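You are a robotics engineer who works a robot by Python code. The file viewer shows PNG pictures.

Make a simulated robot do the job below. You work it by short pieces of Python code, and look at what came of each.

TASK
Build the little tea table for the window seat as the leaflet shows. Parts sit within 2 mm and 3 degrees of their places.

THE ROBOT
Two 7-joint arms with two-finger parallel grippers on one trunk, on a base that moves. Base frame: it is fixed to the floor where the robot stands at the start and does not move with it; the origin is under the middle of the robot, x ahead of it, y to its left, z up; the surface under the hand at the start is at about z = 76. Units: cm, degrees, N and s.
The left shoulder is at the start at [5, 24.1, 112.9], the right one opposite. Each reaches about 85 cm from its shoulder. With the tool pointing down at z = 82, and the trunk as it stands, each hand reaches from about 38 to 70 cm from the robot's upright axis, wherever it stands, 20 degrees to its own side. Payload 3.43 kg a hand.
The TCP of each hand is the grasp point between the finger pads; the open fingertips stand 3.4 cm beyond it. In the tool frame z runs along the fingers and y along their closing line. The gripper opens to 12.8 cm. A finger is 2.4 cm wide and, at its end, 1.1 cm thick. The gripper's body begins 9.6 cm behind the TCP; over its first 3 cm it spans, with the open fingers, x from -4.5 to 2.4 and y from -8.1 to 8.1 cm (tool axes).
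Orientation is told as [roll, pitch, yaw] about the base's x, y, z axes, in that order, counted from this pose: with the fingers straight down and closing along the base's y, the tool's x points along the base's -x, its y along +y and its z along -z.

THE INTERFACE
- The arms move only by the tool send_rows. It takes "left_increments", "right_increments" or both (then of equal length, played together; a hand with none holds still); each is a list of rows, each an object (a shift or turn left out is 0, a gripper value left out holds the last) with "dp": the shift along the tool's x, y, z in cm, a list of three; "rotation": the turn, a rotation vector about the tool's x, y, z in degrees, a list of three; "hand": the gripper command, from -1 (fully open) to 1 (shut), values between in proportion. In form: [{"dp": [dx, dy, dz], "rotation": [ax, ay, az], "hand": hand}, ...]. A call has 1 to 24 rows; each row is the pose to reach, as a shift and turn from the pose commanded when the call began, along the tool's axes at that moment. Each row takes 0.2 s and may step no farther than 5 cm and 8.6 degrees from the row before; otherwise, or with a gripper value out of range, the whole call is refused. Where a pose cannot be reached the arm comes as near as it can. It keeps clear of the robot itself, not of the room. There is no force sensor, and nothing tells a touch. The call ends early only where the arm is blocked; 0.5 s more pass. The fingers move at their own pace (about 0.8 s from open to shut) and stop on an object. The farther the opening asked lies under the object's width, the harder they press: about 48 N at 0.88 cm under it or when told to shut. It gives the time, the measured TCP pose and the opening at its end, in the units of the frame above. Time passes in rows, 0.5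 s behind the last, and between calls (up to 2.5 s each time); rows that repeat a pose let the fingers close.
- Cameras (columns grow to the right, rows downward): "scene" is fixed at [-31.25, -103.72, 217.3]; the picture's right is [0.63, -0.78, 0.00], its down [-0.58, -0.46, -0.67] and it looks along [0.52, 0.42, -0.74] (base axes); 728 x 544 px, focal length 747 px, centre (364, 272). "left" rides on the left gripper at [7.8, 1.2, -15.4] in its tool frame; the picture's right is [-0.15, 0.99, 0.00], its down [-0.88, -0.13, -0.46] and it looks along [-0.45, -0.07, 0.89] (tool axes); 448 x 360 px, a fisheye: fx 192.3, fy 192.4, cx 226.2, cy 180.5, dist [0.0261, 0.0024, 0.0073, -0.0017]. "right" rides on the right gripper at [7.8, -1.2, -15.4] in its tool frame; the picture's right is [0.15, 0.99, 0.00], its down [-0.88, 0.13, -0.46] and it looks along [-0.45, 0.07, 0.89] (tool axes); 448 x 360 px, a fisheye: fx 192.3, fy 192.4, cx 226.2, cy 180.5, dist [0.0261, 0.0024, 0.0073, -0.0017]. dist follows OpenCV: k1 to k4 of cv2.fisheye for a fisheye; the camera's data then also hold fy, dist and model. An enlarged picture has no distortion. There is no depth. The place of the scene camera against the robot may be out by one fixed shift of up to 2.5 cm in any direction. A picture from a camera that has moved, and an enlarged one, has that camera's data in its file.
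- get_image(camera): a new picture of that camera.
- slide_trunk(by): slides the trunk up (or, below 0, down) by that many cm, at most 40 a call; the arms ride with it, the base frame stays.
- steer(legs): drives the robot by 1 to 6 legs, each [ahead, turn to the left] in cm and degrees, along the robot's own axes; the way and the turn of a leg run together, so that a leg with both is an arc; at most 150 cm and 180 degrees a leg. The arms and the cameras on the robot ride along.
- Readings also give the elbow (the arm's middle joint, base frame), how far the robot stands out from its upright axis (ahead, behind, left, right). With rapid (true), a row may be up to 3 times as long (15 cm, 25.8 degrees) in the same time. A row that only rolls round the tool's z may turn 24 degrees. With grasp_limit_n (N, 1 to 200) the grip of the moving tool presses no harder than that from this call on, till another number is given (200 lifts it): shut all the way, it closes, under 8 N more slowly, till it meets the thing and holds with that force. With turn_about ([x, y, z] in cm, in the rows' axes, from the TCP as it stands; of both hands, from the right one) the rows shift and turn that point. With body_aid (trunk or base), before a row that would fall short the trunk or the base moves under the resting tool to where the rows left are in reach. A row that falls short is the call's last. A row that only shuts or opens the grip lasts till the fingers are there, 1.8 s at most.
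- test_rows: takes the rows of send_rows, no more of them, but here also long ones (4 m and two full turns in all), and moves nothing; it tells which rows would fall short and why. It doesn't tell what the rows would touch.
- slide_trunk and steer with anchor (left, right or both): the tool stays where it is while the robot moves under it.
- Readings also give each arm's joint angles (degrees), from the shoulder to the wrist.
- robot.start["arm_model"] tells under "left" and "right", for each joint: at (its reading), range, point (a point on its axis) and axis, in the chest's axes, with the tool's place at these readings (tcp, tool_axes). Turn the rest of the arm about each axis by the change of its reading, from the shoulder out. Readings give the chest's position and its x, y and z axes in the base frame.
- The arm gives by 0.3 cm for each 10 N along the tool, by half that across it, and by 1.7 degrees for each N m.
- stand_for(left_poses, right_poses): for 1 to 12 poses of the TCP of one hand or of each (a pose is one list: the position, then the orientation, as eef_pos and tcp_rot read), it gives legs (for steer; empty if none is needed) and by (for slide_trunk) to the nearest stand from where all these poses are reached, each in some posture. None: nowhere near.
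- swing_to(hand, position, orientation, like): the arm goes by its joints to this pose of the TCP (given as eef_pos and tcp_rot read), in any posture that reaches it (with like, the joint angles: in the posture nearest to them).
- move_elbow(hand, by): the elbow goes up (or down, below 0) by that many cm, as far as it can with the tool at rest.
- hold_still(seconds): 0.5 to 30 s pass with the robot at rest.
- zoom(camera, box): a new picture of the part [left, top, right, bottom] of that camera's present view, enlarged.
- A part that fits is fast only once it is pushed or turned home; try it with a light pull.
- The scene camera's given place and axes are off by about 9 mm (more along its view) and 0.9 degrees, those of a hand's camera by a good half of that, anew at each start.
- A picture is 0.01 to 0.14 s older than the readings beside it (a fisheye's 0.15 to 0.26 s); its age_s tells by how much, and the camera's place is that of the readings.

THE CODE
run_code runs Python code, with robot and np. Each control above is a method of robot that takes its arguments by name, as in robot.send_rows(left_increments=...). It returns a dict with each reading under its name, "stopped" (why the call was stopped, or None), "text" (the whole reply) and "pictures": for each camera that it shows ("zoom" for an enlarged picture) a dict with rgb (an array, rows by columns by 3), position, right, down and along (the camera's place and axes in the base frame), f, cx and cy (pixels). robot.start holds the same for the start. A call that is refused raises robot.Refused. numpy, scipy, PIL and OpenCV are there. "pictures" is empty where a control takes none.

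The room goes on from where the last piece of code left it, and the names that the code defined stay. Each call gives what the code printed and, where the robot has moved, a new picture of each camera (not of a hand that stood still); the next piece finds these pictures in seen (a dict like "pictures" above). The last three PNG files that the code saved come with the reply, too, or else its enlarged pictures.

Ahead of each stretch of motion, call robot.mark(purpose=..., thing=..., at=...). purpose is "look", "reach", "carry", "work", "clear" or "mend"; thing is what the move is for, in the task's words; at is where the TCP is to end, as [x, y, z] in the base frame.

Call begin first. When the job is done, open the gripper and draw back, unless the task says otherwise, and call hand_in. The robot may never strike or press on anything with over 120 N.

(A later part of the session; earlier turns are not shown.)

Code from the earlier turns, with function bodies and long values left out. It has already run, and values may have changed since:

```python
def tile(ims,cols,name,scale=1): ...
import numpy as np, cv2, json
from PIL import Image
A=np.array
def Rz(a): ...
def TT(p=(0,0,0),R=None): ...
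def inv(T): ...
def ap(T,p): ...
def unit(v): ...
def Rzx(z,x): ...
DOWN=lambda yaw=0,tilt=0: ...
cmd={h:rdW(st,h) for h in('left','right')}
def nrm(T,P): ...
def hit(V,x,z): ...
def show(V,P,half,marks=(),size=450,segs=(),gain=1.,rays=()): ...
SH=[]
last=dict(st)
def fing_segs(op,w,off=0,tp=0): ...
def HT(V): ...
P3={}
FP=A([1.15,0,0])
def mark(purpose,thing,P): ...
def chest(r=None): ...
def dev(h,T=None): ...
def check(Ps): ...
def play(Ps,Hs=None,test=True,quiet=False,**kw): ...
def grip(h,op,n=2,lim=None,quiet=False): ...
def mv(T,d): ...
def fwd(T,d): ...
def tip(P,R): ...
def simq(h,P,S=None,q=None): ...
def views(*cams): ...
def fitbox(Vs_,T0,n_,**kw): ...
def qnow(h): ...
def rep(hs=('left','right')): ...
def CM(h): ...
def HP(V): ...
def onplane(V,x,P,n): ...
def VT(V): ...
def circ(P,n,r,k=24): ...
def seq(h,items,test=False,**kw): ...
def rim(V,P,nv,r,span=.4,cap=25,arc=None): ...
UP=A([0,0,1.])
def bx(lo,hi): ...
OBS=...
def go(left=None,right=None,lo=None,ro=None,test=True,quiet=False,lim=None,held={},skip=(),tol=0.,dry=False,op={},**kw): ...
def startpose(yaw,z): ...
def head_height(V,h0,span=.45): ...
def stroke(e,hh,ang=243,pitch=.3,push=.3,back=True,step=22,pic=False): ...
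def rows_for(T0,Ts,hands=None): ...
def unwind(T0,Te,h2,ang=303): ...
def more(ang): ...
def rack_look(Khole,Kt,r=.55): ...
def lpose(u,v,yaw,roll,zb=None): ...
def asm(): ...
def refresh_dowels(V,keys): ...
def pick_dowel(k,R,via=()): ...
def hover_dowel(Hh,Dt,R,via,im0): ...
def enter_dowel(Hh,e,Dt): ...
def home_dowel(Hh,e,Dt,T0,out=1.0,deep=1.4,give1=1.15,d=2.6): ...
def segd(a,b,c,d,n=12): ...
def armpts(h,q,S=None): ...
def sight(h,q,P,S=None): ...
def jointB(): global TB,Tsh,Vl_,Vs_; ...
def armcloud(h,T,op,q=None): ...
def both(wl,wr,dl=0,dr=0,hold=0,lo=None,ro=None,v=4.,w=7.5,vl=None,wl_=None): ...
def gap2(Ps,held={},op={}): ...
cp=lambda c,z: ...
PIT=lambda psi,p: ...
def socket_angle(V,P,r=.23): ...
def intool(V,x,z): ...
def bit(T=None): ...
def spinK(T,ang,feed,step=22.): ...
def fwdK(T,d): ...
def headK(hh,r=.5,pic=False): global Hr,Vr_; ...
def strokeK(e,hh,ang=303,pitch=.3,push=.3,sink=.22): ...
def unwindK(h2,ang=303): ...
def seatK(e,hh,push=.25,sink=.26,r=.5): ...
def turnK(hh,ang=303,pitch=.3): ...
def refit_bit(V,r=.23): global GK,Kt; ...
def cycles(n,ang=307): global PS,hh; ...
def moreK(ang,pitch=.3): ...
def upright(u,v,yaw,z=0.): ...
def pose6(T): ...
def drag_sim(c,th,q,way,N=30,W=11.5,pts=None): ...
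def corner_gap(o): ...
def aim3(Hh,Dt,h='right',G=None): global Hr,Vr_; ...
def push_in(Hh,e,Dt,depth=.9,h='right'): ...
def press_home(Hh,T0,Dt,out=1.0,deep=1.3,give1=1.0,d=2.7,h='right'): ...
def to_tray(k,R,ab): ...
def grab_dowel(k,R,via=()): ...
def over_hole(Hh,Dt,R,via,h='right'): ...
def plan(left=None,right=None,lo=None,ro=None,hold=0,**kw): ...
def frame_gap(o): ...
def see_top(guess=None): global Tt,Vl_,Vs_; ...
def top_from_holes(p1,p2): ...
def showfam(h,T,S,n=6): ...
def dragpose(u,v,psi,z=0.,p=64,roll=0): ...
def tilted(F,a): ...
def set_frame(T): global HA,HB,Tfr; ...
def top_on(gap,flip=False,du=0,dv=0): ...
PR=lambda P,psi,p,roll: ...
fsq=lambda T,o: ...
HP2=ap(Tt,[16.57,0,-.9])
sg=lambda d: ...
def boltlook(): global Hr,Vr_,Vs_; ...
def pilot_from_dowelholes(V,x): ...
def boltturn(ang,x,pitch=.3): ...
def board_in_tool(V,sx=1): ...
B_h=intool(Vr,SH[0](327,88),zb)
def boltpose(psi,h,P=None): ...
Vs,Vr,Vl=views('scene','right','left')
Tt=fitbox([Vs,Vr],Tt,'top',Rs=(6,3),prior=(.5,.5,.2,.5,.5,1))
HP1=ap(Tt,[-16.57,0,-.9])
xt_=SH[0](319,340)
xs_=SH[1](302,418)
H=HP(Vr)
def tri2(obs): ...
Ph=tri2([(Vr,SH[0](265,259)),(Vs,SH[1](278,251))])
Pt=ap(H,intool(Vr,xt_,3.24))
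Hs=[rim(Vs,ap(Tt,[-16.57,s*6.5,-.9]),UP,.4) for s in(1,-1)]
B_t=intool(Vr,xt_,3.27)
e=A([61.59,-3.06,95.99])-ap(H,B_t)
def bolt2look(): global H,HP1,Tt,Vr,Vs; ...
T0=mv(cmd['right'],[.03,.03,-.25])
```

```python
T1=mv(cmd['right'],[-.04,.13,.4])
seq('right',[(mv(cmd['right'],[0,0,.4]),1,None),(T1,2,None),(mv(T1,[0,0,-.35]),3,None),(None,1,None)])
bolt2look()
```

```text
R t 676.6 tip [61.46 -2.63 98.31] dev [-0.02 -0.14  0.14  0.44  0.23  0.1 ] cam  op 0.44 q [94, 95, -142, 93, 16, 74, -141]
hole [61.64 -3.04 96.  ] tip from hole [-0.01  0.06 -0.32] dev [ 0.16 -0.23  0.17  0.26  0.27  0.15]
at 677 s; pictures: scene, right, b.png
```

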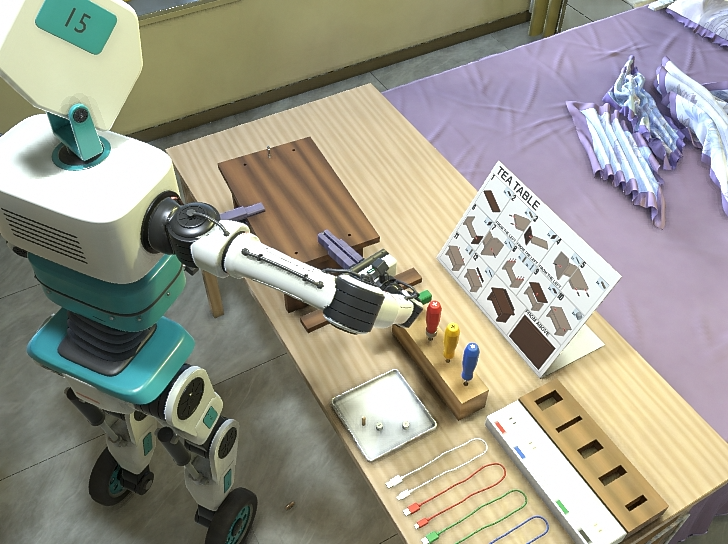

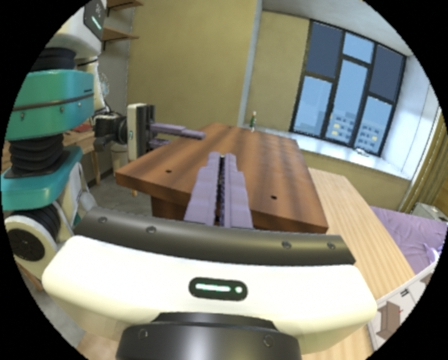

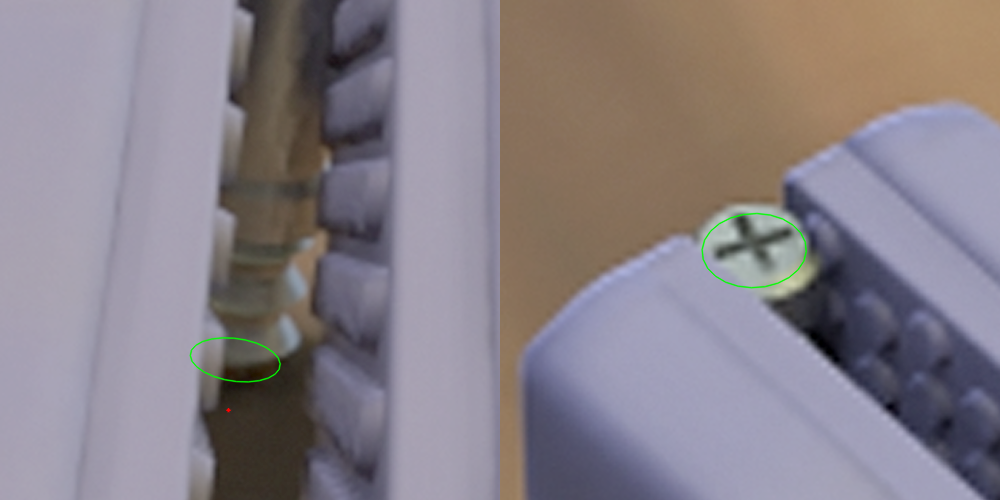

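```python
T1=mv(cmd['right'],[0,0,-.2]);Pax=ap(cmd['right'],B_t)
rot=lambda T,a:TT(Pax)@TT((0,0,0),Rz(a))@TT(-Pax)@T
P=[T1]+[rot(T1,a) for a in(-2,-6,-11,-16,-20,-22)];P+=[P[-1]]
print(check({'right':P}))
play({'right':P});bolt2look();im0=np.array(Image.open('b.png'))
L0=dev('left')
seq('right',[(mv(cmd['right'],[0,0,.85]),3,None),(None,2,None)])
bolt2look();print(L0,dev('left'))
Image.fromarray(np.vstack([im0,np.array(Image.open('b.png'))])).save('b.png')
```

```text
['every row is in reach']
R t 678.3 tip [61.51 -2.63 98.11] dev [ 0.16 -0.13  0.29  1.   -0.07  0.1 ] cam  op 0.44 q [80, 105, -137, 111, 34, 58, -162]
hole [61.59 -2.91 95.98] tip from hole [-0.   -0.01 -0.32] dev [ 0.1  -0.2   0.31  0.95 -0.08  0.21]
R t 679.5 tip [61.51 -2.63 98.96] dev [ 0.02 -0.08 -0.1  -0.47  0.52  0.1 ] cam  op 0.44 q [79, 107, -134, 112, 32, 56, -160]
hole [61.72 -2.77 96.25] tip from hole [-0.05 -0.18 -0.26] dev [ 0.19 -0.17 -0.13 -0.37  0.41 -0.1 ]
[-0.01  0.24  0.08  0.12 -0.28  0.3 ] [-0.02  0.23  0.13 -0.11 -0.87  0.  ]
at 680 s; pictures: scene, right, b.png
```

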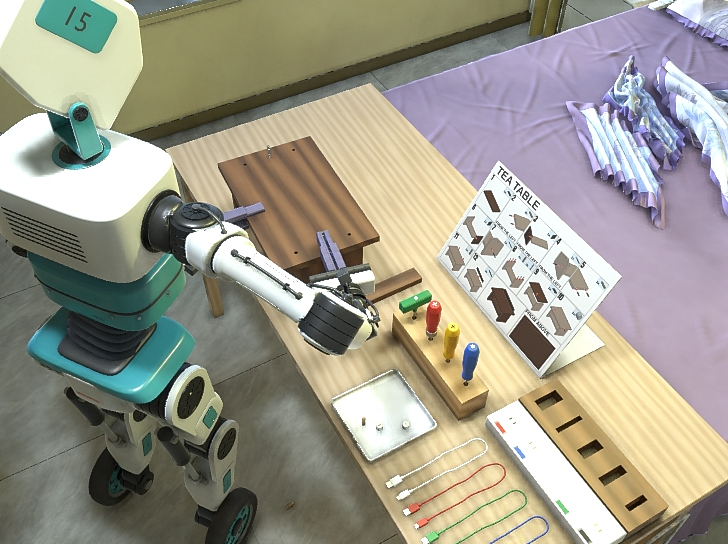

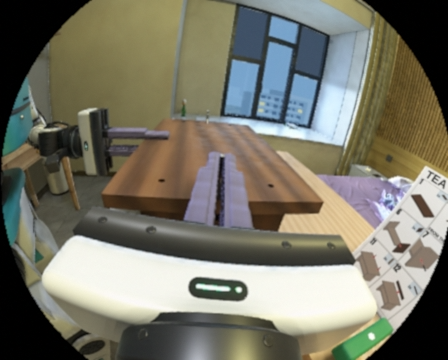

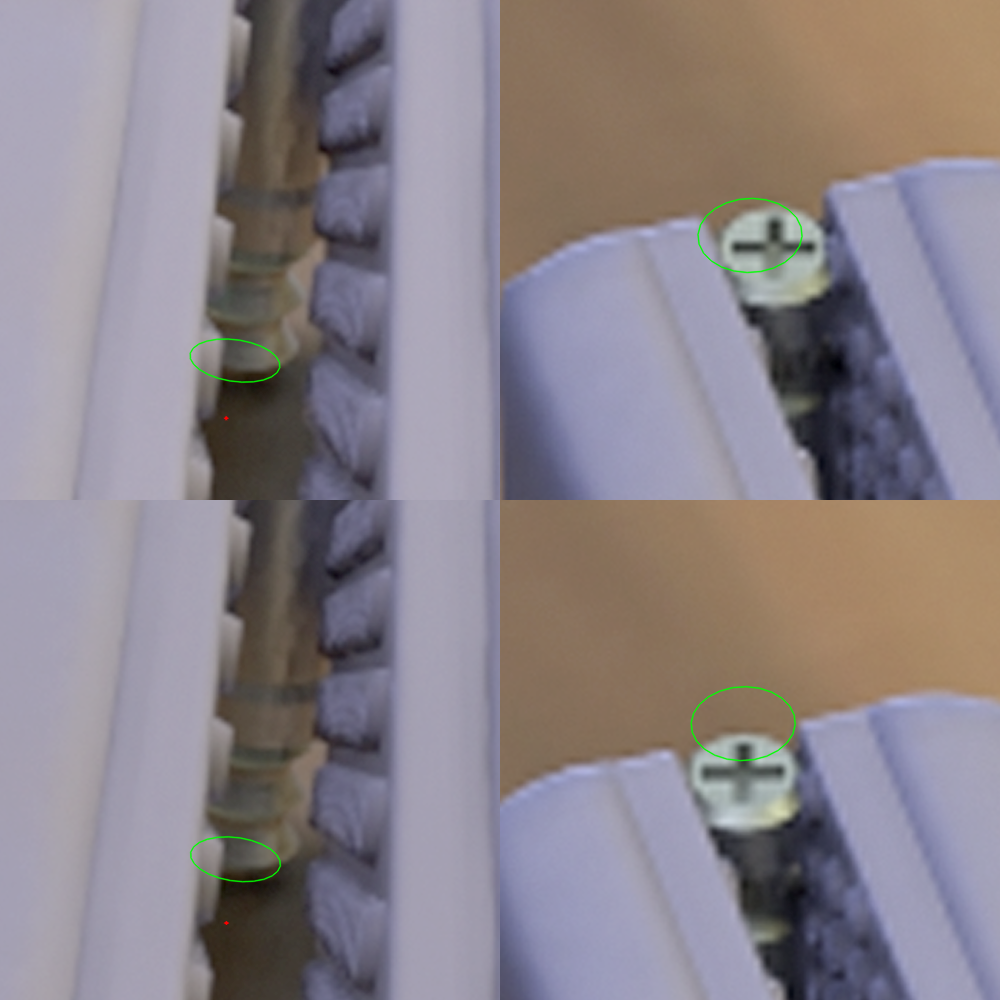

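```python
Vs,Vr=views('scene','right')
tile([show(Vs,A([74.3,-29.4,90.5]),7,size=700),show(Vs,A([74.3,-36,90.5]),7,size=700),show(Vs,A([74.3,-29.4,95.5]),2.2,size=700),show(Vs,A([74.3,-36,95.5]),2.2,size=700)],2,'b.png')
print({k:v for k,v in P3.items()})
```

```text
{'d0': array([ 59.63, -35.22,  79.43]), 'd1': array([ 57.22, -35.21,  79.4 ]), 'd2': array([ 54.8 , -35.19,  79.38]), 'd3': array([ 62.01, -37.7 ,  79.31]), 'd4': array([ 61.99, -40.09,  79.35]), 'd5': array([ 57.17, -37.68,  79.36]), 'd6': array([ 54.79, -37.61,  79.38]), 'd7': array([ 52.37, -37.59,  79.38]), 'd8': array([ 57.13, -40.07,  79.39]), 'c0': array([ 54.83, -39.97,  77.63]), 'c1': array([ 59.86, -42.59,  77.62]), 's1tip': array([ 55.42, -40.79,  77.1 ]), 's1head': array([ 58.88, -44.22,  77.19]), 's2tip': array([ 61.44, -36.34,  77.26]), 'b0head': array([ 55.21, -32.98,  77.15]), 'b0tip': array([ 59.03, -32.96,  77.09]), 'b1tip': array([ 57.66, -40.23,  77.04]), 'b1head': array([ 61.53, -40.19,  77.01]), 'd9': array([ 54.7 , -42.5 ,  79.38])}
at 680 s; pictures: b.png
```

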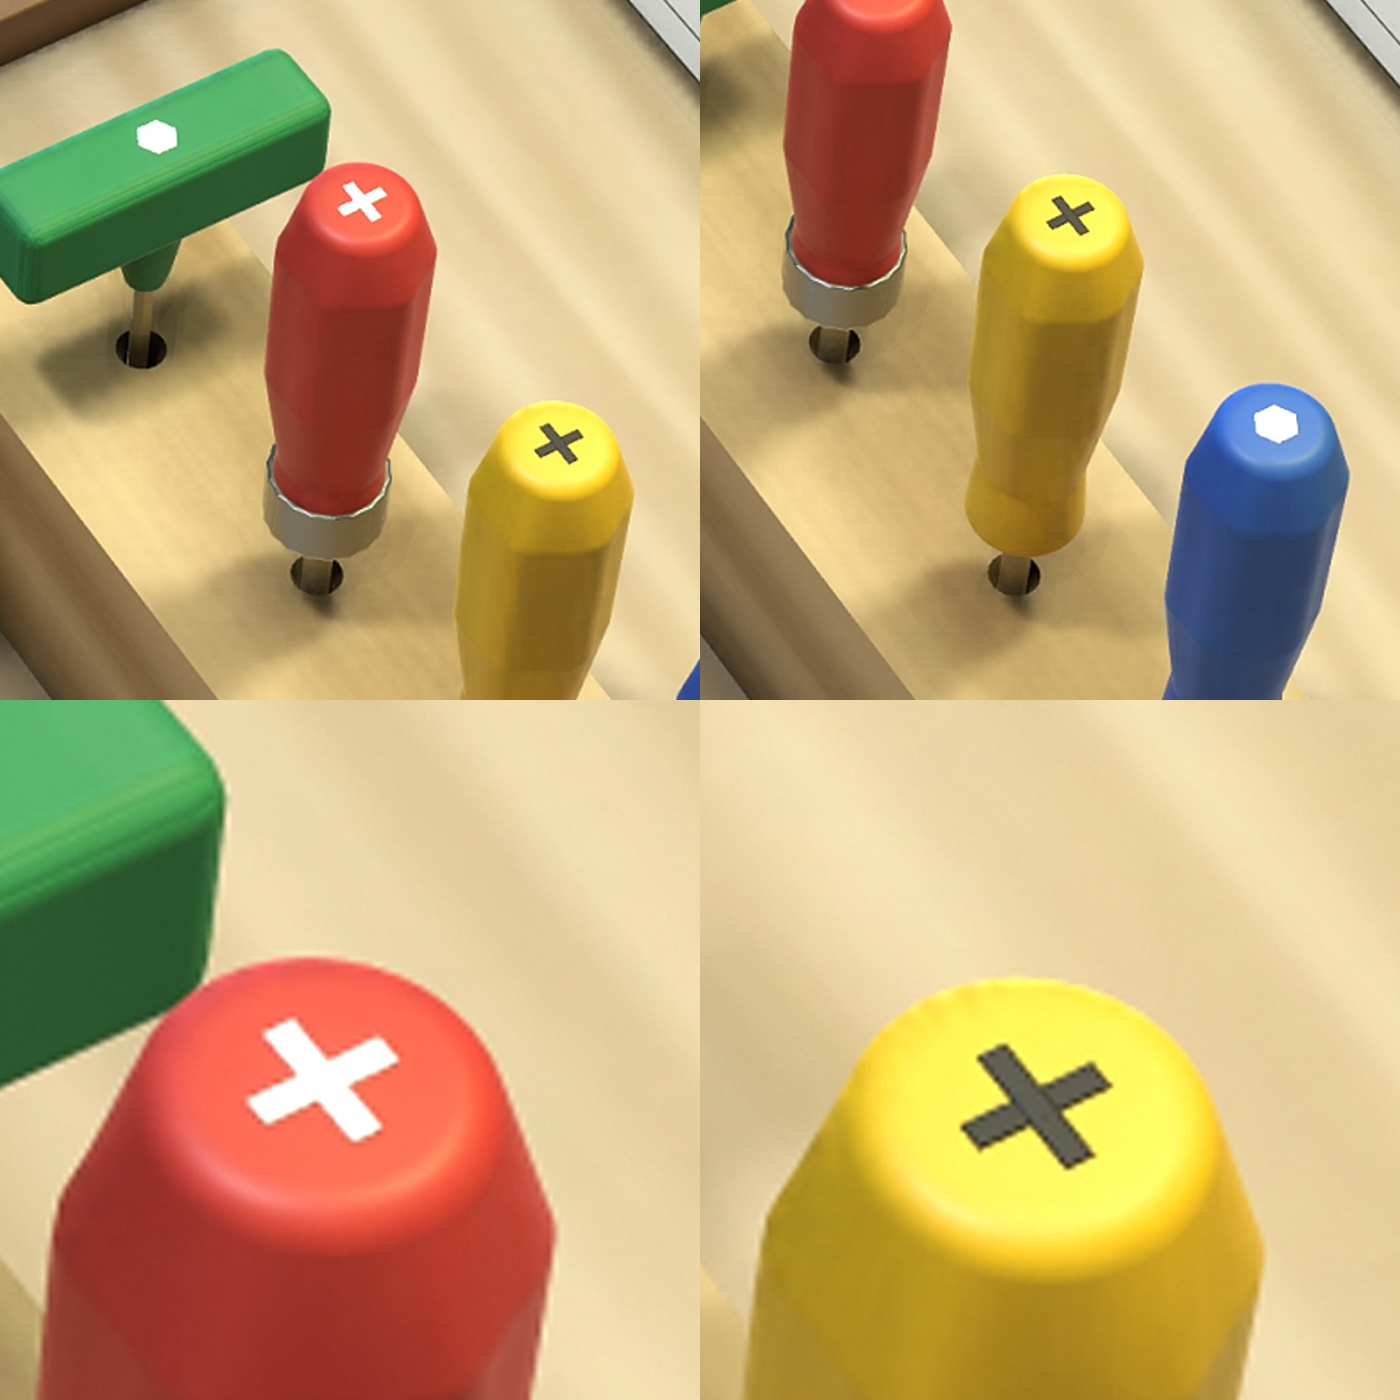

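```python
xh=SH[0](317,575);xt=SH[2](322,382)
Ph=hit(Vs,xh,83.0);d=VT(Vs)[:3,:3]@[*xt,1];Pt=onplane(Vs,xt,Ph,unit([d[0],d[1],0]));print('hole',Ph,'top',Pt)
print('yellow hole',hit(Vs,SH[1](314,575),83.),'key hole',hit(Vs,SH[0](141,349),83.))
DRV=A([Ph[0],Ph[1],Pt[2]])
OBS['drivers']=bx((72.6,-44.8,82),(76.0,-27.7,96))
Tdg=tip(DRV-[0,0,7.5],DOWN(-90))
Tr=mv(cmd['right'],[0,0,-.3])
W=[(mv(fwd(Tr,-2.5),[0,0,2]),2.),tip((66,-14,105),PIT(86,45)),mv(Tdg,[0,2,12.5]),(mv(Tdg,[0,0,9]),1.5)]
Ps=go(right=W,dry=True,ro=4.6,skip=())
print(np.round(simq('right',Ps['right'])[::3,:7]).astype(int))
for Pb in(HP1,HP2):
    print(Pb);showfam('right',TT(Pb+[0,0,4+15.3],DOWN(-90)),chest(),6)
```

```text
hole [ 74.21 -29.37  83.  ] top [ 74.16 -29.33  95.19]
yellow hole [ 74.16 -36.17  83.  ] key hole [ 74.25 -22.56  83.  ]
near right {'finger/drivers': (0.86, 17, 18)}
19 rows ['every row is in reach']
[[  81  109 -135  113   30   55 -158]
 [  67  118 -112  115   16   52 -139]
 [  42  126  -79  114    2   51 -115]
 [  22  132  -58  107   -9   54 -101]
 [   9  131  -45   99  -29   56  -87]
 [  -5  131  -38   94  -41   56  -80]
 [  -7  129  -40   93  -41   52  -83]]
[61.72 -2.77 96.25]
    [[139, 69, -113, 117, -65, 103, -8, 14, -52, 9, 12]]
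[64.15 30.   96.04]
    [[121, 6, -119, 54, 129, -90, 166, 32, -25, 15, 6], [126, 2, -132, 54, 142, -85, 161, 31, -24, 17, 11]]
    [[108, 9, -90, 54, -77, 102, -8, 34, -27, 9, 13], [114, 8, -104, 54, -64, 96, -11, 33, -27, 12, 19], [121, 6, -119, 54, -51, 90, -14, 32, -25, 15, 25], [126, 2, -132, 54, -38, 85, -19, 31, -24, 17, 15]]
at 680 s; pictures: scene
```

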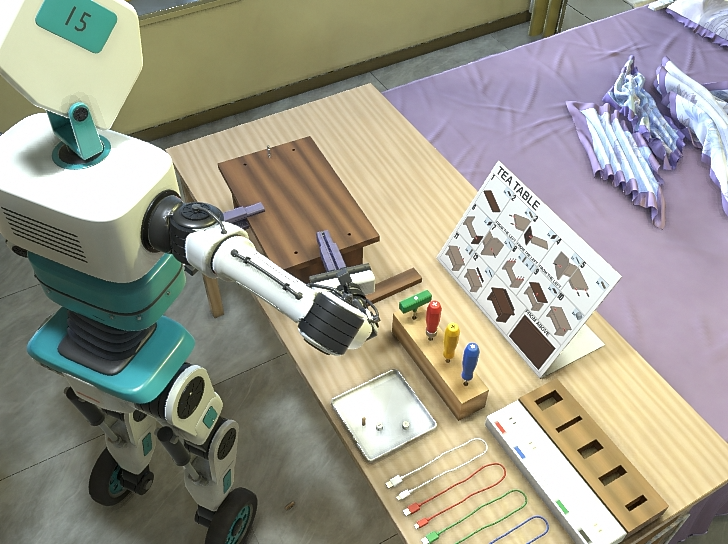

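```python
mark('clear','cam bolt',W[0][0])
seq('right',[(Tr,2,None),(None,1,1.6)],quiet=True);print(last['right_opening']);assert last['right_opening']>1.3
Tdg=tip(DRV-[0,0,7.0],DOWN(-90));mark('reach','cross screwdriver',Tdg)
W=[(mv(fwd(Tr,-2.5),[0,0,2]),2.),tip((66,-14,105),PIT(86,45)),mv(Tdg,[0,2,12.5]),(mv(Tdg,[0,0,8.5]),1.5)]
go(right=W,ro=[(.3,5.0)],hold=2)
Vs,Vr=views('scene','right');H=HP(Vr)
tile([show(Vr,DRV-[0,0,2],3.5,size=600,segs=circ(DRV,UP,.8)+circ(DRV-[0,0,1.5],UP,1.55),gain=1.3),show(Vs,DRV,3.5,size=600,segs=circ(DRV,UP,.8)),show(Vs,HP1+[0,0,1.7],2.5,size=600,marks=[HP1],gain=1.3)],3,'b.png')
```

```text
1.55
near right {'finger/drivers': (0.99, 17, 20)}
R t 685.2 tip [ 74.21 -29.37  96.69] dev [-0.   -0.23 -0.21  0.    0.   -0.1 ] cam  op 5.05 q [-9, 130, -40, 92, -38, 51, -85]
at 685 s; pictures: scene, right, b.png
```

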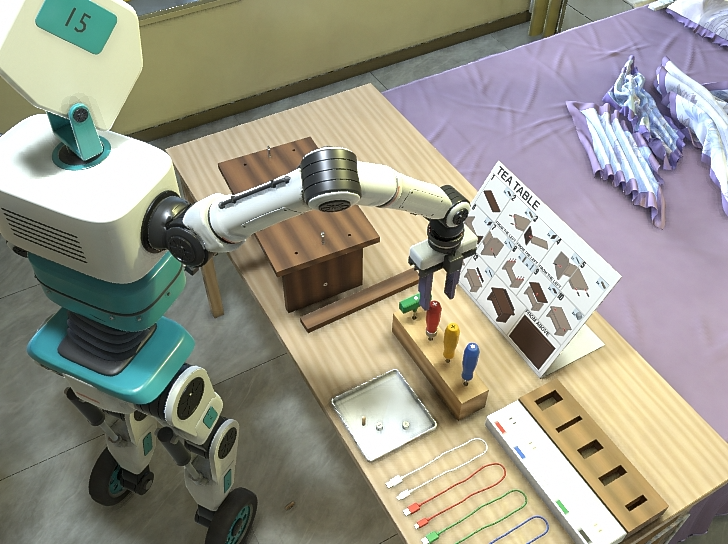

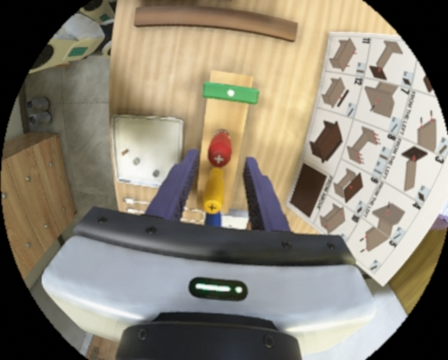

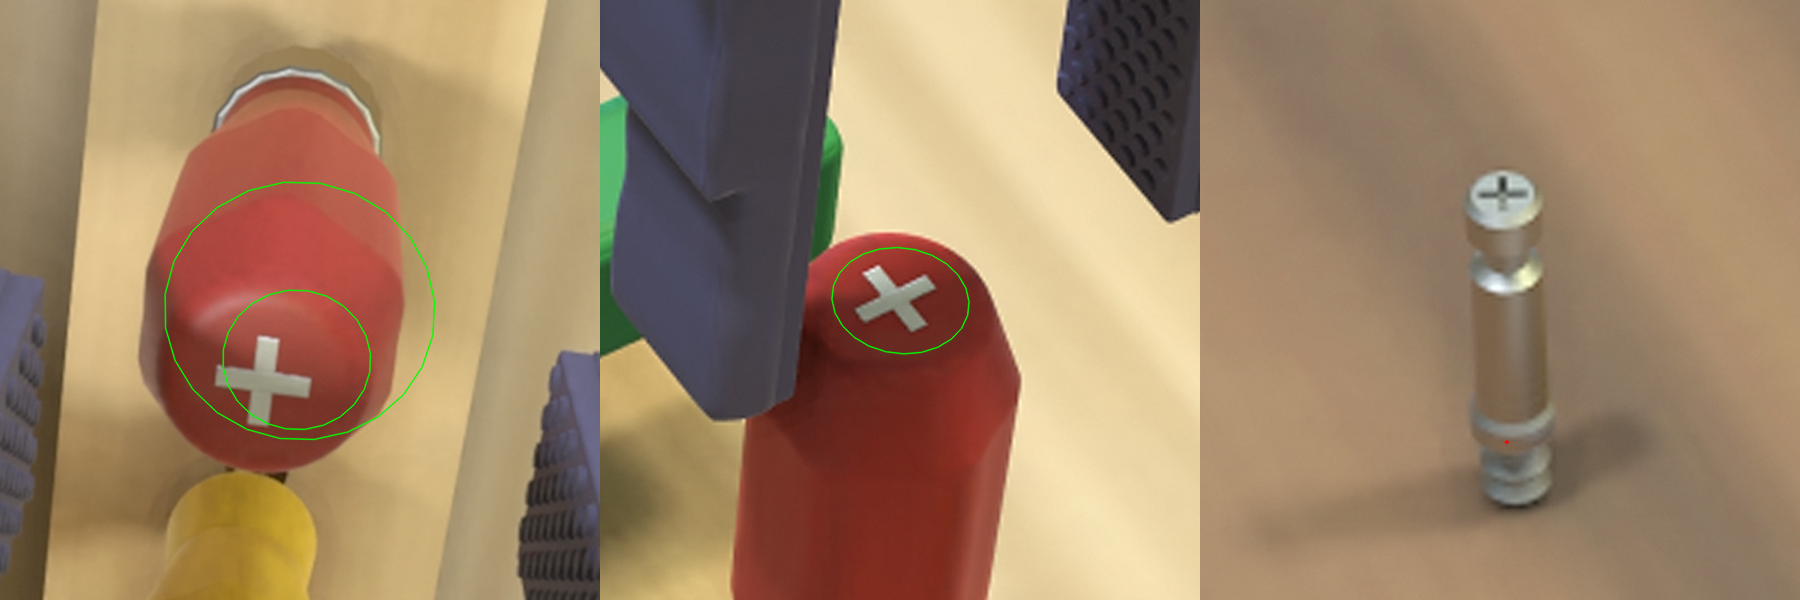

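```python
Pc=tri2([(Vr,SH[0](263,381)),(Vs,SH[1](295,298))]);print(Pc,tri2.e,'in tool',ap(inv(H),Pc),'at z',hit(Vr,SH[0](263,381),95.2))
print('ring',hit(Vr,SH[0](297,146),86.6))
xb=SH[2](316,487);print('bolt foot',hit(Vs,xb,96.04))
print(dev('right',H),dev('right',HT(Vr)),dev('right'))
SH.clear()
tile([show(Vs,ap(H,[0,0,2]),4.5,size=700,segs=[(ap(H,a),ap(H,b)) for a,b in fing_segs(Vr['op'],*FP)],gain=1.4),show(Vr,A([74.25,-22.56,87.9]),5,size=700,marks=[[74.25,-22.56,87.9]])],2,'b.png')
```

```text
[ 73.93 -29.54  95.57] [np.float64(0.054288823217059516), np.float64(0.054288823217045916)] in tool [ 0.03 -0.25  4.34] at z [ 73.89 -29.66  95.2 ]
ring [ 74.03 -29.31  86.6 ]
bolt foot [61.63 -3.1  96.04]
[-0.03 -0.2  -0.19  0.01  0.05 -0.14] [-0.05 -0.18 -0.17  0.03  0.09 -0.18] [-0.   -0.23 -0.21  0.    0.   -0.1 ]
at 685 s; pictures: b.png
```

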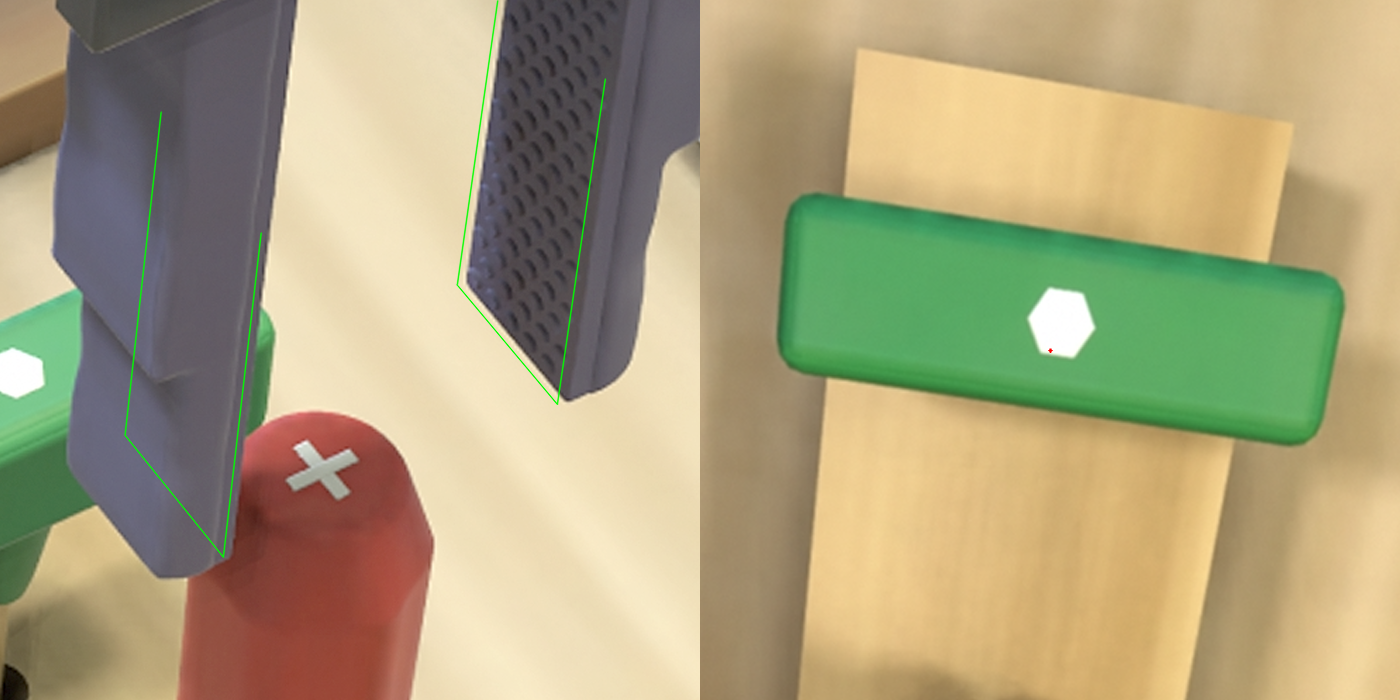

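```python
Tdg=cmd['right']@TT((.06,-.2,7.9));print(ap(Tdg,[0,0,3.4]))
seq('right',[(Tdg,5,None),(None,1,None),(None,1,0)],quiet=True);grip('right',0,1)
Vs,Vr=views('scene','right');H=HP(Vr);TD_rack=cmd['right'].copy();TD_rack_meas=H.copy();Vr_rack=Vr
hole_in_tool=ap(inv(H),rim(Vs,A([74.21,-29.37,83.]),UP,.55));print(hole_in_tool)
im0=show(Vr,ap(H,[0,0,3]),4,size=500,gain=1.3)
im1=show(Vs,A([74.21,-29.37,87]),5,size=500,gain=1.2,segs=[(ap(H,[0,0,3]),ap(H,[0,0,9]))])
tile([im0,im1],2,'b.png')
W=[(mv(Tdg,[0,0,8.5]),2.5),TT((72,-22,112),DOWN(-75)),TT(HP1+[1,-2,4+15.3+3],DOWN(10)),TT(HP1+[0,0,4+15.3],DOWN(35))]
Ps=go(right=W,dry=True,held={'right':[[0,0,15.3]]})
print(np.round(simq('right',Ps['right'])[::2,:7]).astype(int))
```

```text
[ 74.01 -29.31  88.79]
R t 687.8 tip [ 74.01 -29.31  88.79] dev [-0.05 -0.3  -0.02  0.    0.   -0.1 ] cam  op 2.66 q [-18, 122, -37, 92, -43, 42, -81]
[0.27 0.26 9.16]
near right {'finger/drivers': (-0.66, 0, 23), 'held/rack': (-3.31, 0, 23), 'held/drivers': (-1.35, 2, 23)}
24 rows ['every row is in reach']
[[ -18  124  -37   92  -42   42  -82]
 [ -11  127  -39   93  -41   48  -82]
 [  -4  131  -38   95  -42   55  -82]
 [   6  132  -30   98  -48   68  -80]
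 [   8  133  -23  101  -49   74  -85]
 [   9  133  -18  105  -49   76  -93]
 [   9  132  -11  108  -50   78 -101]
 [   7  132   -4  110  -49   81 -109]
 [   4  131    4  112  -49   83 -117]
 [   0  131   13  113  -48   84 -126]
 [  -3  130   17  114  -48   83 -136]
 [  -6  130   19  116  -50   81 -146]]
at 688 s; pictures: scene, right, b.png
```

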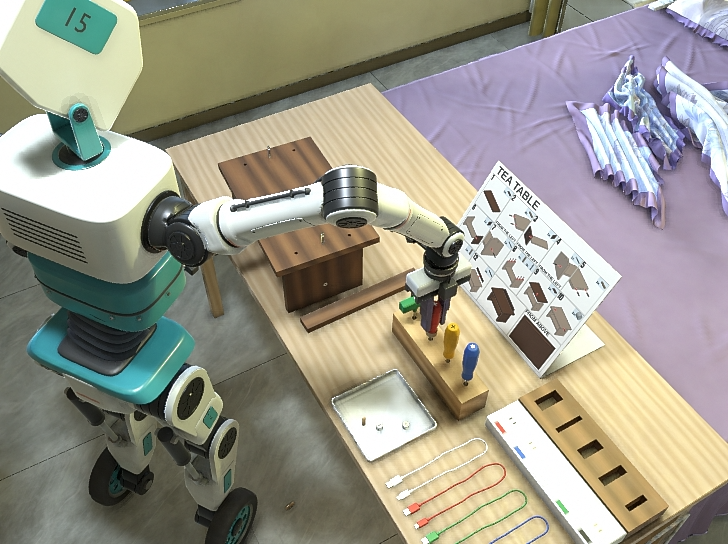

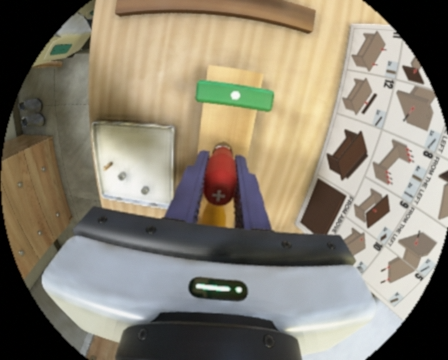

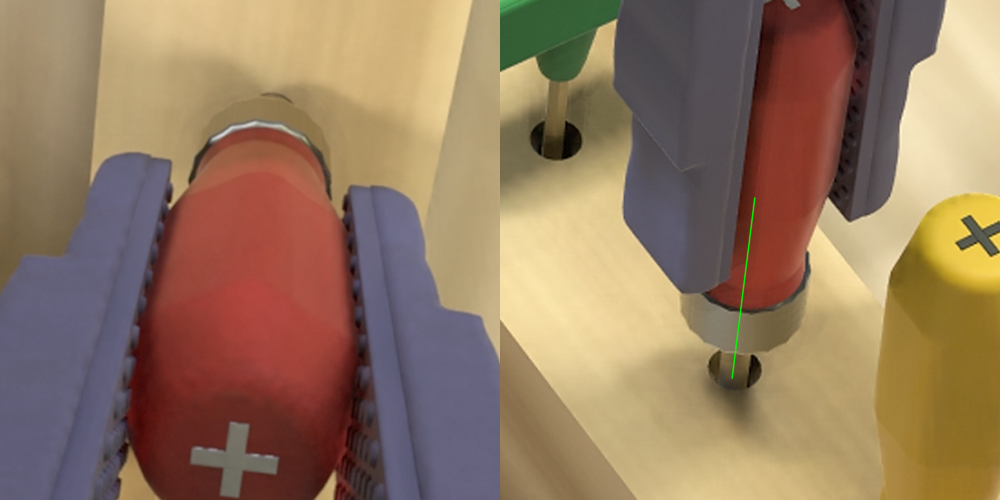

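```python
HP1=A([61.63,-3.1,96.04])
W=[(mv(Tdg,[0,0,9]),2.2),TT((72,-22,113),DOWN(-72)),TT(HP1+[1,-2,4+15.3+3.5],DOWN(10)),(TT(HP1+[0,0,5.2+15.3],DOWN(35)),1.5)]
mark('carry','cross screwdriver',TT(HP1+[0,0,3.3+15.3]))
go(right=W,held={'right':[[0,0,15.3]]},skip=('drivers','rack'),hold=3)
Vs,Vr=views('scene','right');H=HP(Vr);Pk=ap(H,[0,0,15.3])
tile([show(Vr,Pk-[0,0,.7],1.8,size=700,marks=[Pk,HP1+[0,0,3.45]],gain=1.5),show(Vs,Pk-[0,0,.7],2.2,size=700,marks=[Pk,HP1+[0,0,3.45]],gain=1.3)],2,'b.png')
```

```text
R t 693.7 tip [ 61.63  -3.1  113.14] dev [ 0.02 -0.12 -0.07  0.11  0.2  -0.1 ] cam  op 2.66 q [-5, 129, 20, 116, -50, 83, -148]
at 694 s; pictures: scene, right, b.png
```

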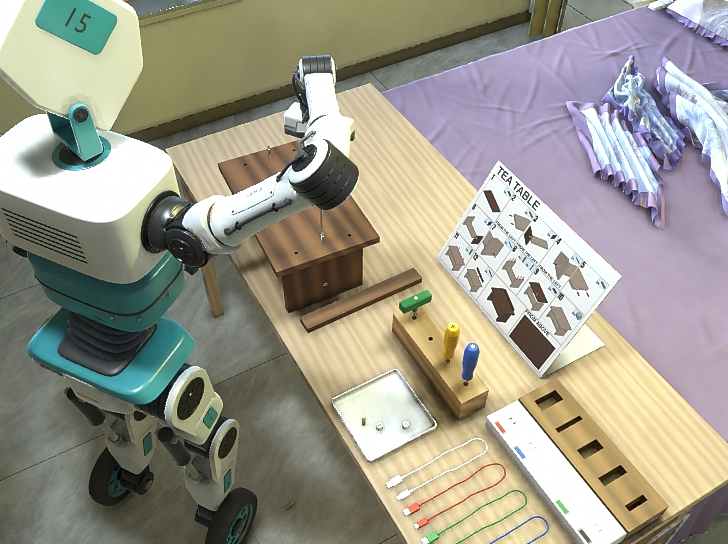

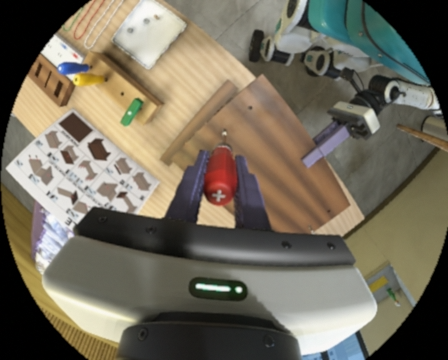

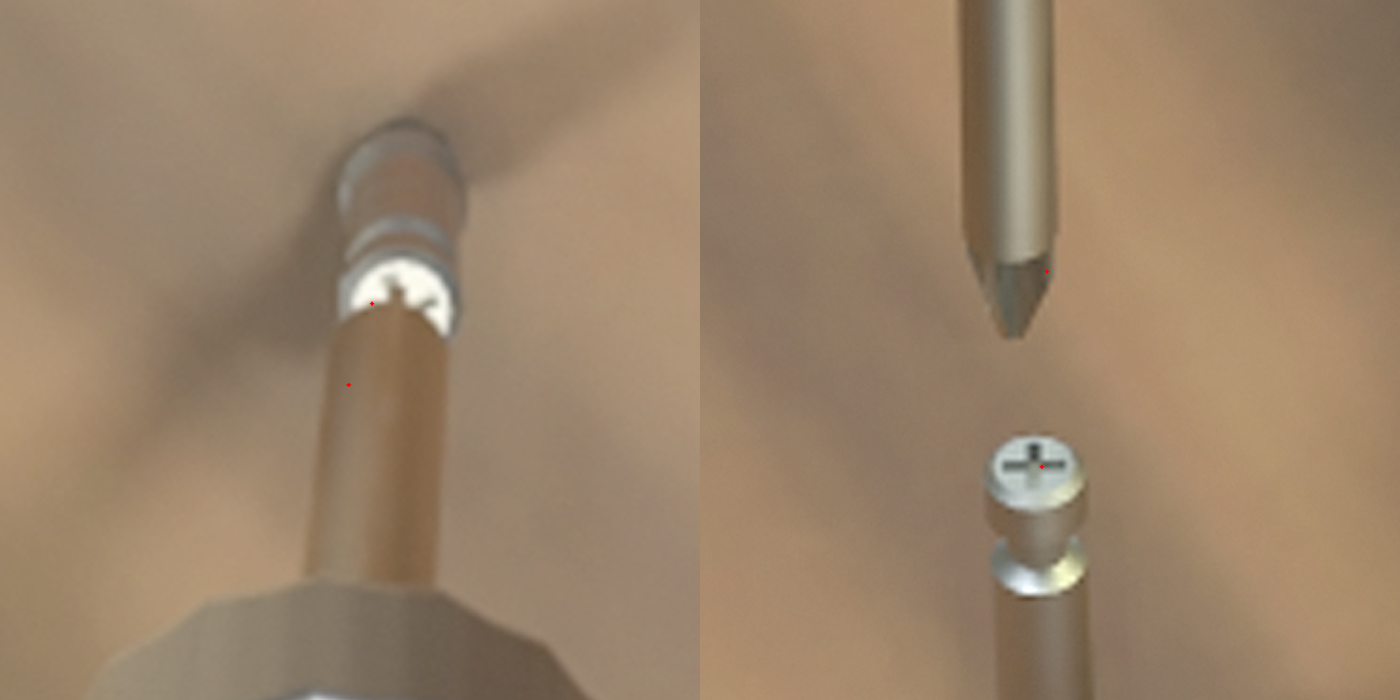

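```python
xs=[SH[0](399,310),SH[1](334,466),SH[0](391,360),SH[1](310,229),SH[1](313,331)]
Tt=fitbox([Vs,Vr],Tt,'top',Rs=(8,4,3),prior=(.5,.5,.3,.5,.5,1),nz=(.1,.1,.1,.15,.15,.15));H=HP(Vr)
Phd=tri2([(Vr,xs[0]),(Vs,xs[1])]);print('head',Phd,tri2.e,Phd-ap(Tt,[-16.57,0,-.9]))
Pcb=tri2([(Vr,xs[2]),(Vs,xs[3])]);print('cone base',Pcb,tri2.e,ap(inv(H),Pcb))
d=VT(Vs)[:3,:3]@[*xs[4],1];Ptip=onplane(Vs,xs[4],Pcb,unit([d[0],d[1],0]));print('tip',Ptip,ap(inv(H),Ptip),'e',Phd-Ptip)
SH.clear();tile([show(Vr,ap(H,[0,0,-3.3]),2,size=500,marks=[ap(H,[0,0,-3.6])])],1,'b.png')
```

```text
fit [('scene', 45), ('right', 46)] in 88 med 0.21 pos [62.85 13.46 95.11] d [ 0.04 -0.01 -0.16  0.29  0.44 -0.07] sd [0.02 0.04 0.04 0.03 0.05 0.03] [ 0.04 -0.09 -0.04  0.09  0.02  0.02]
head [61.59 -3.09 99.51] [np.float64(0.003757018337966156), np.float64(0.003757018337950537)] [-0.02 -0.03  3.49]
cone base [ 61.36  -3.34 101.94] [np.float64(0.005661011088264243), np.float64(0.005661011088261647)] [ 0.31  0.18 14.68]
tip [ 61.36  -3.34 101.04] [ 0.31  0.18 15.58] e [ 0.23  0.25 -1.53]
at 694 s; pictures: b.png
```

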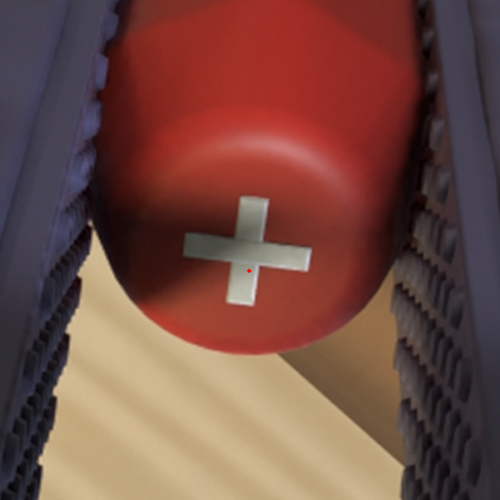

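```python
Ktop=intool(Vr,SH[0](247,251),-3.55);Kt=ap(inv(H),Ptip);GK=TT(Kt,Rzx(Kt-Ktop,[1,0,0]));print(Ktop,Kt)
PS=A([61.6,-3.08,96.02])
def upright_bit(T):
    B=bit(T);return TT(B[:3,3],Rzx([0,0,-1],B[:3,0]))@inv(GK)
e=Phd-Ptip;T0=mv(upright_bit(cmd['right']),[e[0],e[1],e[2]+.35])
seq('right',[(T0,3,None),(None,2,None)])
def bitlook(hh,half=1.6):
    global Vs,Vr,H,Tt
    Vs,Vr=views('scene','right');Tt=fitbox([Vs,Vr],Tt,'top',Rs=(5,3),prior=(.3,.3,.2,.5,.5,1),nz=(.1,.1,.1,.15,.15,.15),verbose=False);H=HP(Vr);B=bit(H)
    P=min([ap(Tt,[s*16.57,0,-.9]) for s in(1,-1)],key=lambda p:np.linalg.norm(p-B[:3,3]))
    print('t',last['time_s'],'bit from pilot',B[:3,3]-P,'pilot',P,'dev',dev('right',H),'left',dev('left'),'q7',round(qnow('right')[6]))
    sg=circ(ap(B,[0,0,-.9]),B[:3,2],.3)
    return [show(Vr,P+[0,0,hh],half*.8,size=450,segs=sg,marks=[P+[0,0,hh]],gain=1.5),show(Vs,P+[0,0,hh-1.2],half*1.3,size=450,segs=sg,marks=[P+[0,0,hh],B[:3,3],P],gain=1.3)]
tile(bitlook(3.49),2,'b.png')
```

```text
[ 0.14 -0.03 -3.55] [ 0.31  0.18 15.58]
R t 694.9 tip [ 61.7   -2.8  111.96] dev [ 0.14 -0.17 -0.03  0.11  0.43 -0.1 ] cam  op 2.66 q [-6, 129, 20, 117, -51, 81, -146]
t 694.9 bit from pilot [-0.11 -0.08  3.78] pilot [61.62 -3.04 96.01] dev [ 0.12 -0.25  0.01  0.04  0.42 -0.25] left [ 0.01  0.23  0.08  0.22 -0.29 -0.1 ] q7 -146
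at 695 s; pictures: scene, right, b.png
```

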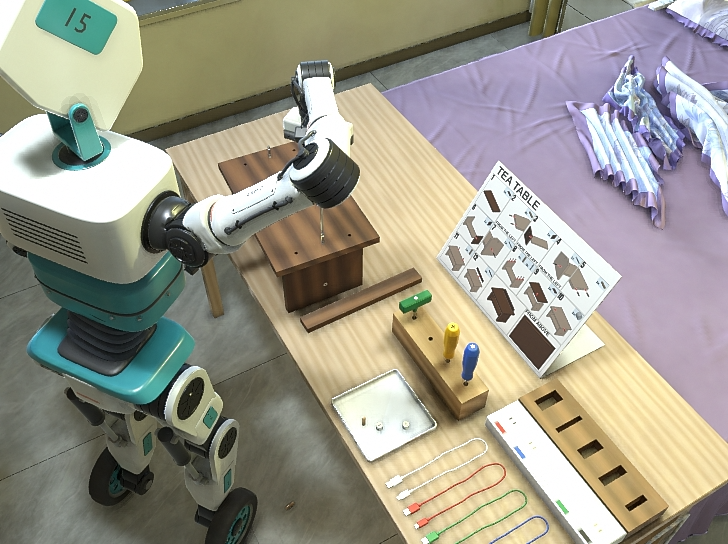

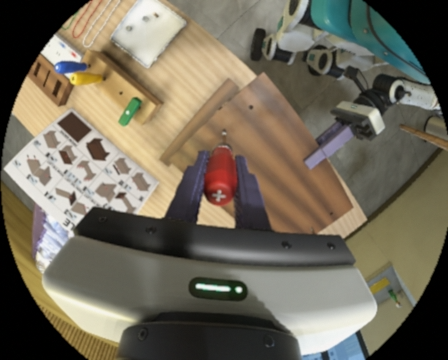

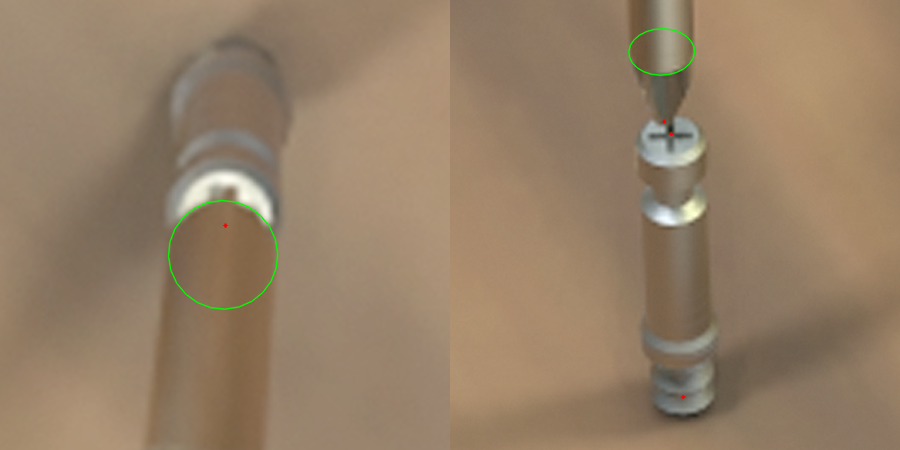

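```python
T0=mv(cmd['right'],[.08,.05,0]);mark('work','cam bolt',fwdK(T0,1.2))
seq('right',[(fwdK(T0,.15),1,None),(fwdK(T0,.85),3,None),(None,1,None)],quiet=True)
tile(bitlook(3.49),2,'b.png')
```

```text
t 696.1 bit from pilot [0.05 0.04 3.42] pilot [61.6  -3.04 96.02] dev [ 0.16 -0.19  0.51  0.09  0.32 -0.26] left [ 0.    0.25  0.08  0.22 -0.29 -0.1 ] q7 -146
at 696 s; pictures: scene, right, b.png
```

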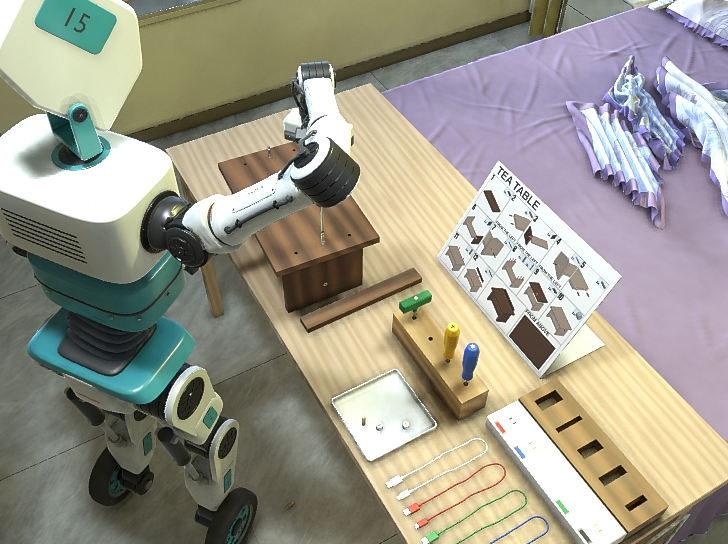

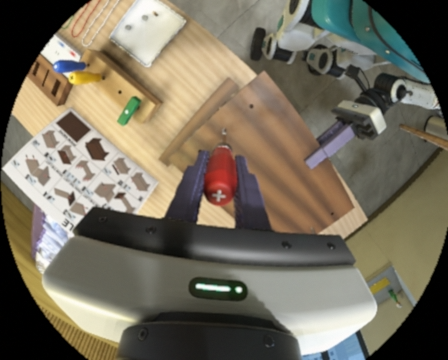

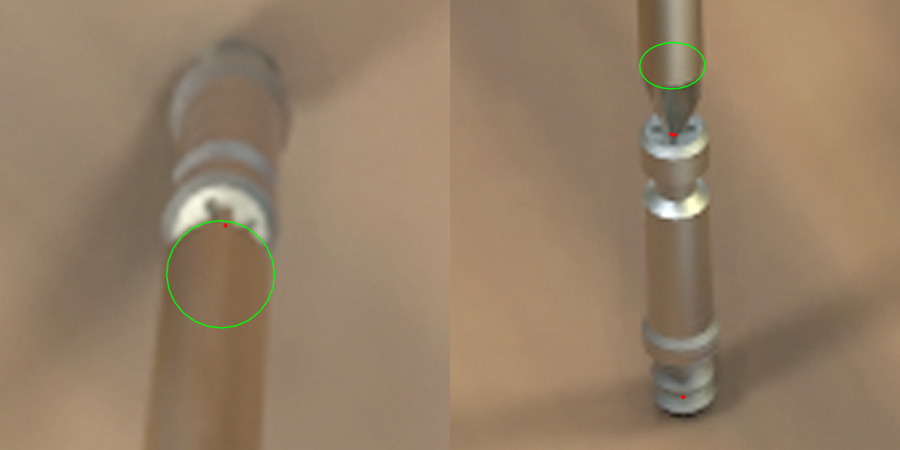

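```python
P=spinK(cmd['right'],300,.3);print(check({'right':P}))
play({'right':P+[P[-1]]},rapid=True,quiet=True)
tile(bitlook(3.25),2,'b.png');rep()
```

```text
['every row is in reach']
t 699.8 bit from pilot [-0.06 -0.02  3.03] pilot [61.6  -3.06 96.03] dev [ 0.16 -0.23  0.43 -0.06  0.76  0.01] left [ 0.    0.23  0.08  0.22 -0.29  0.  ] q7 148
L t 699.8 tip [54.93 13.74 95.  ] dev [ 0.    0.23  0.08  0.22 -0.29  0.  ] cam  op 1.81 q [10, 16, -75, 111, -66, -40, 167]
R t 699.8 tip [ 61.61  -2.63 110.81] dev [ 0.04 -0.17  0.35 -0.06  0.83  0.1 ] cam  op 2.67 q [-4, 136, 12, 118, -46, 74, 148]
at 700 s; pictures: scene, right, b.png
```

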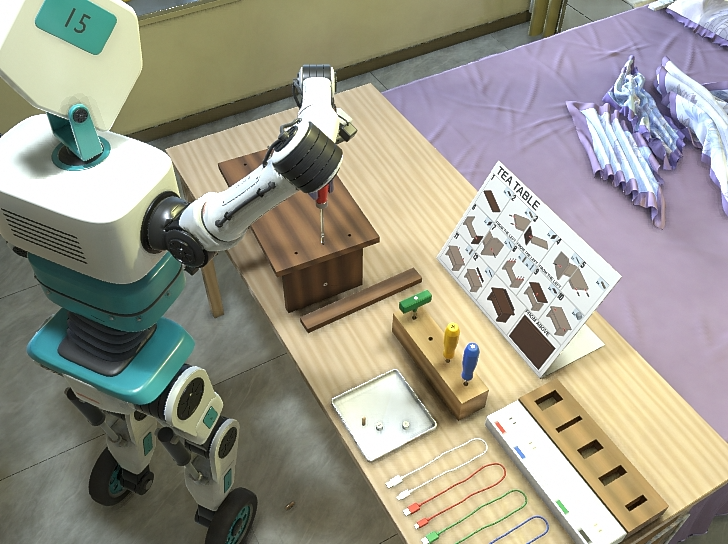

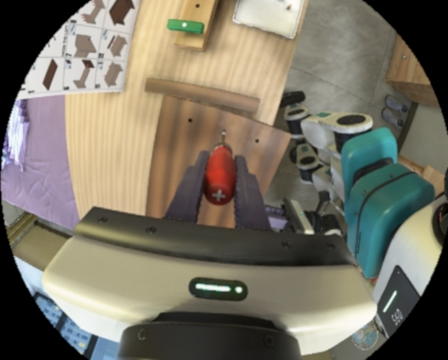

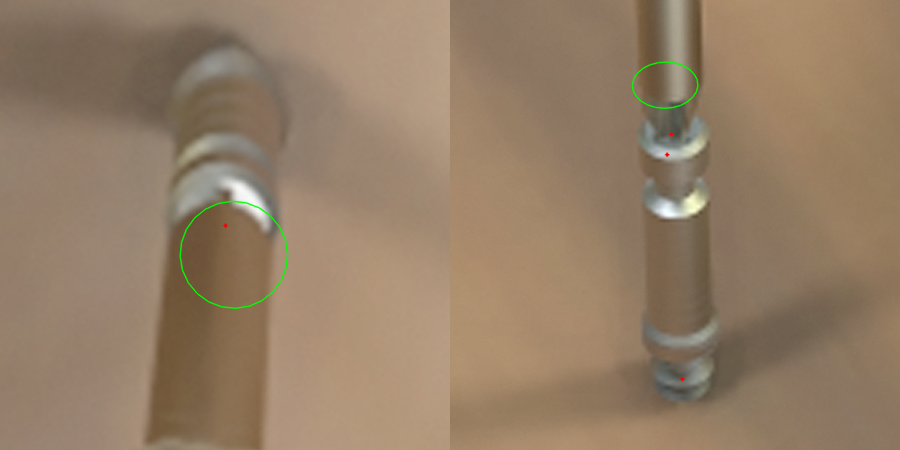

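```python
P=spinK(cmd['right'],-300,-.0,23)
play({'right':P},rapid=True,quiet=True)
tile(bitlook(3.25),2,'b.png')
```

```text
t 703.2 bit from pilot [-0.07  0.06  3.02] pilot [61.63 -3.02 95.99] dev [ 0.11 -0.18  0.37  0.18  0.51 -0.24] left [-0.01  0.23  0.08  0.22 -0.29  0.  ] q7 -135
at 703 s; pictures: scene, right, b.png
```

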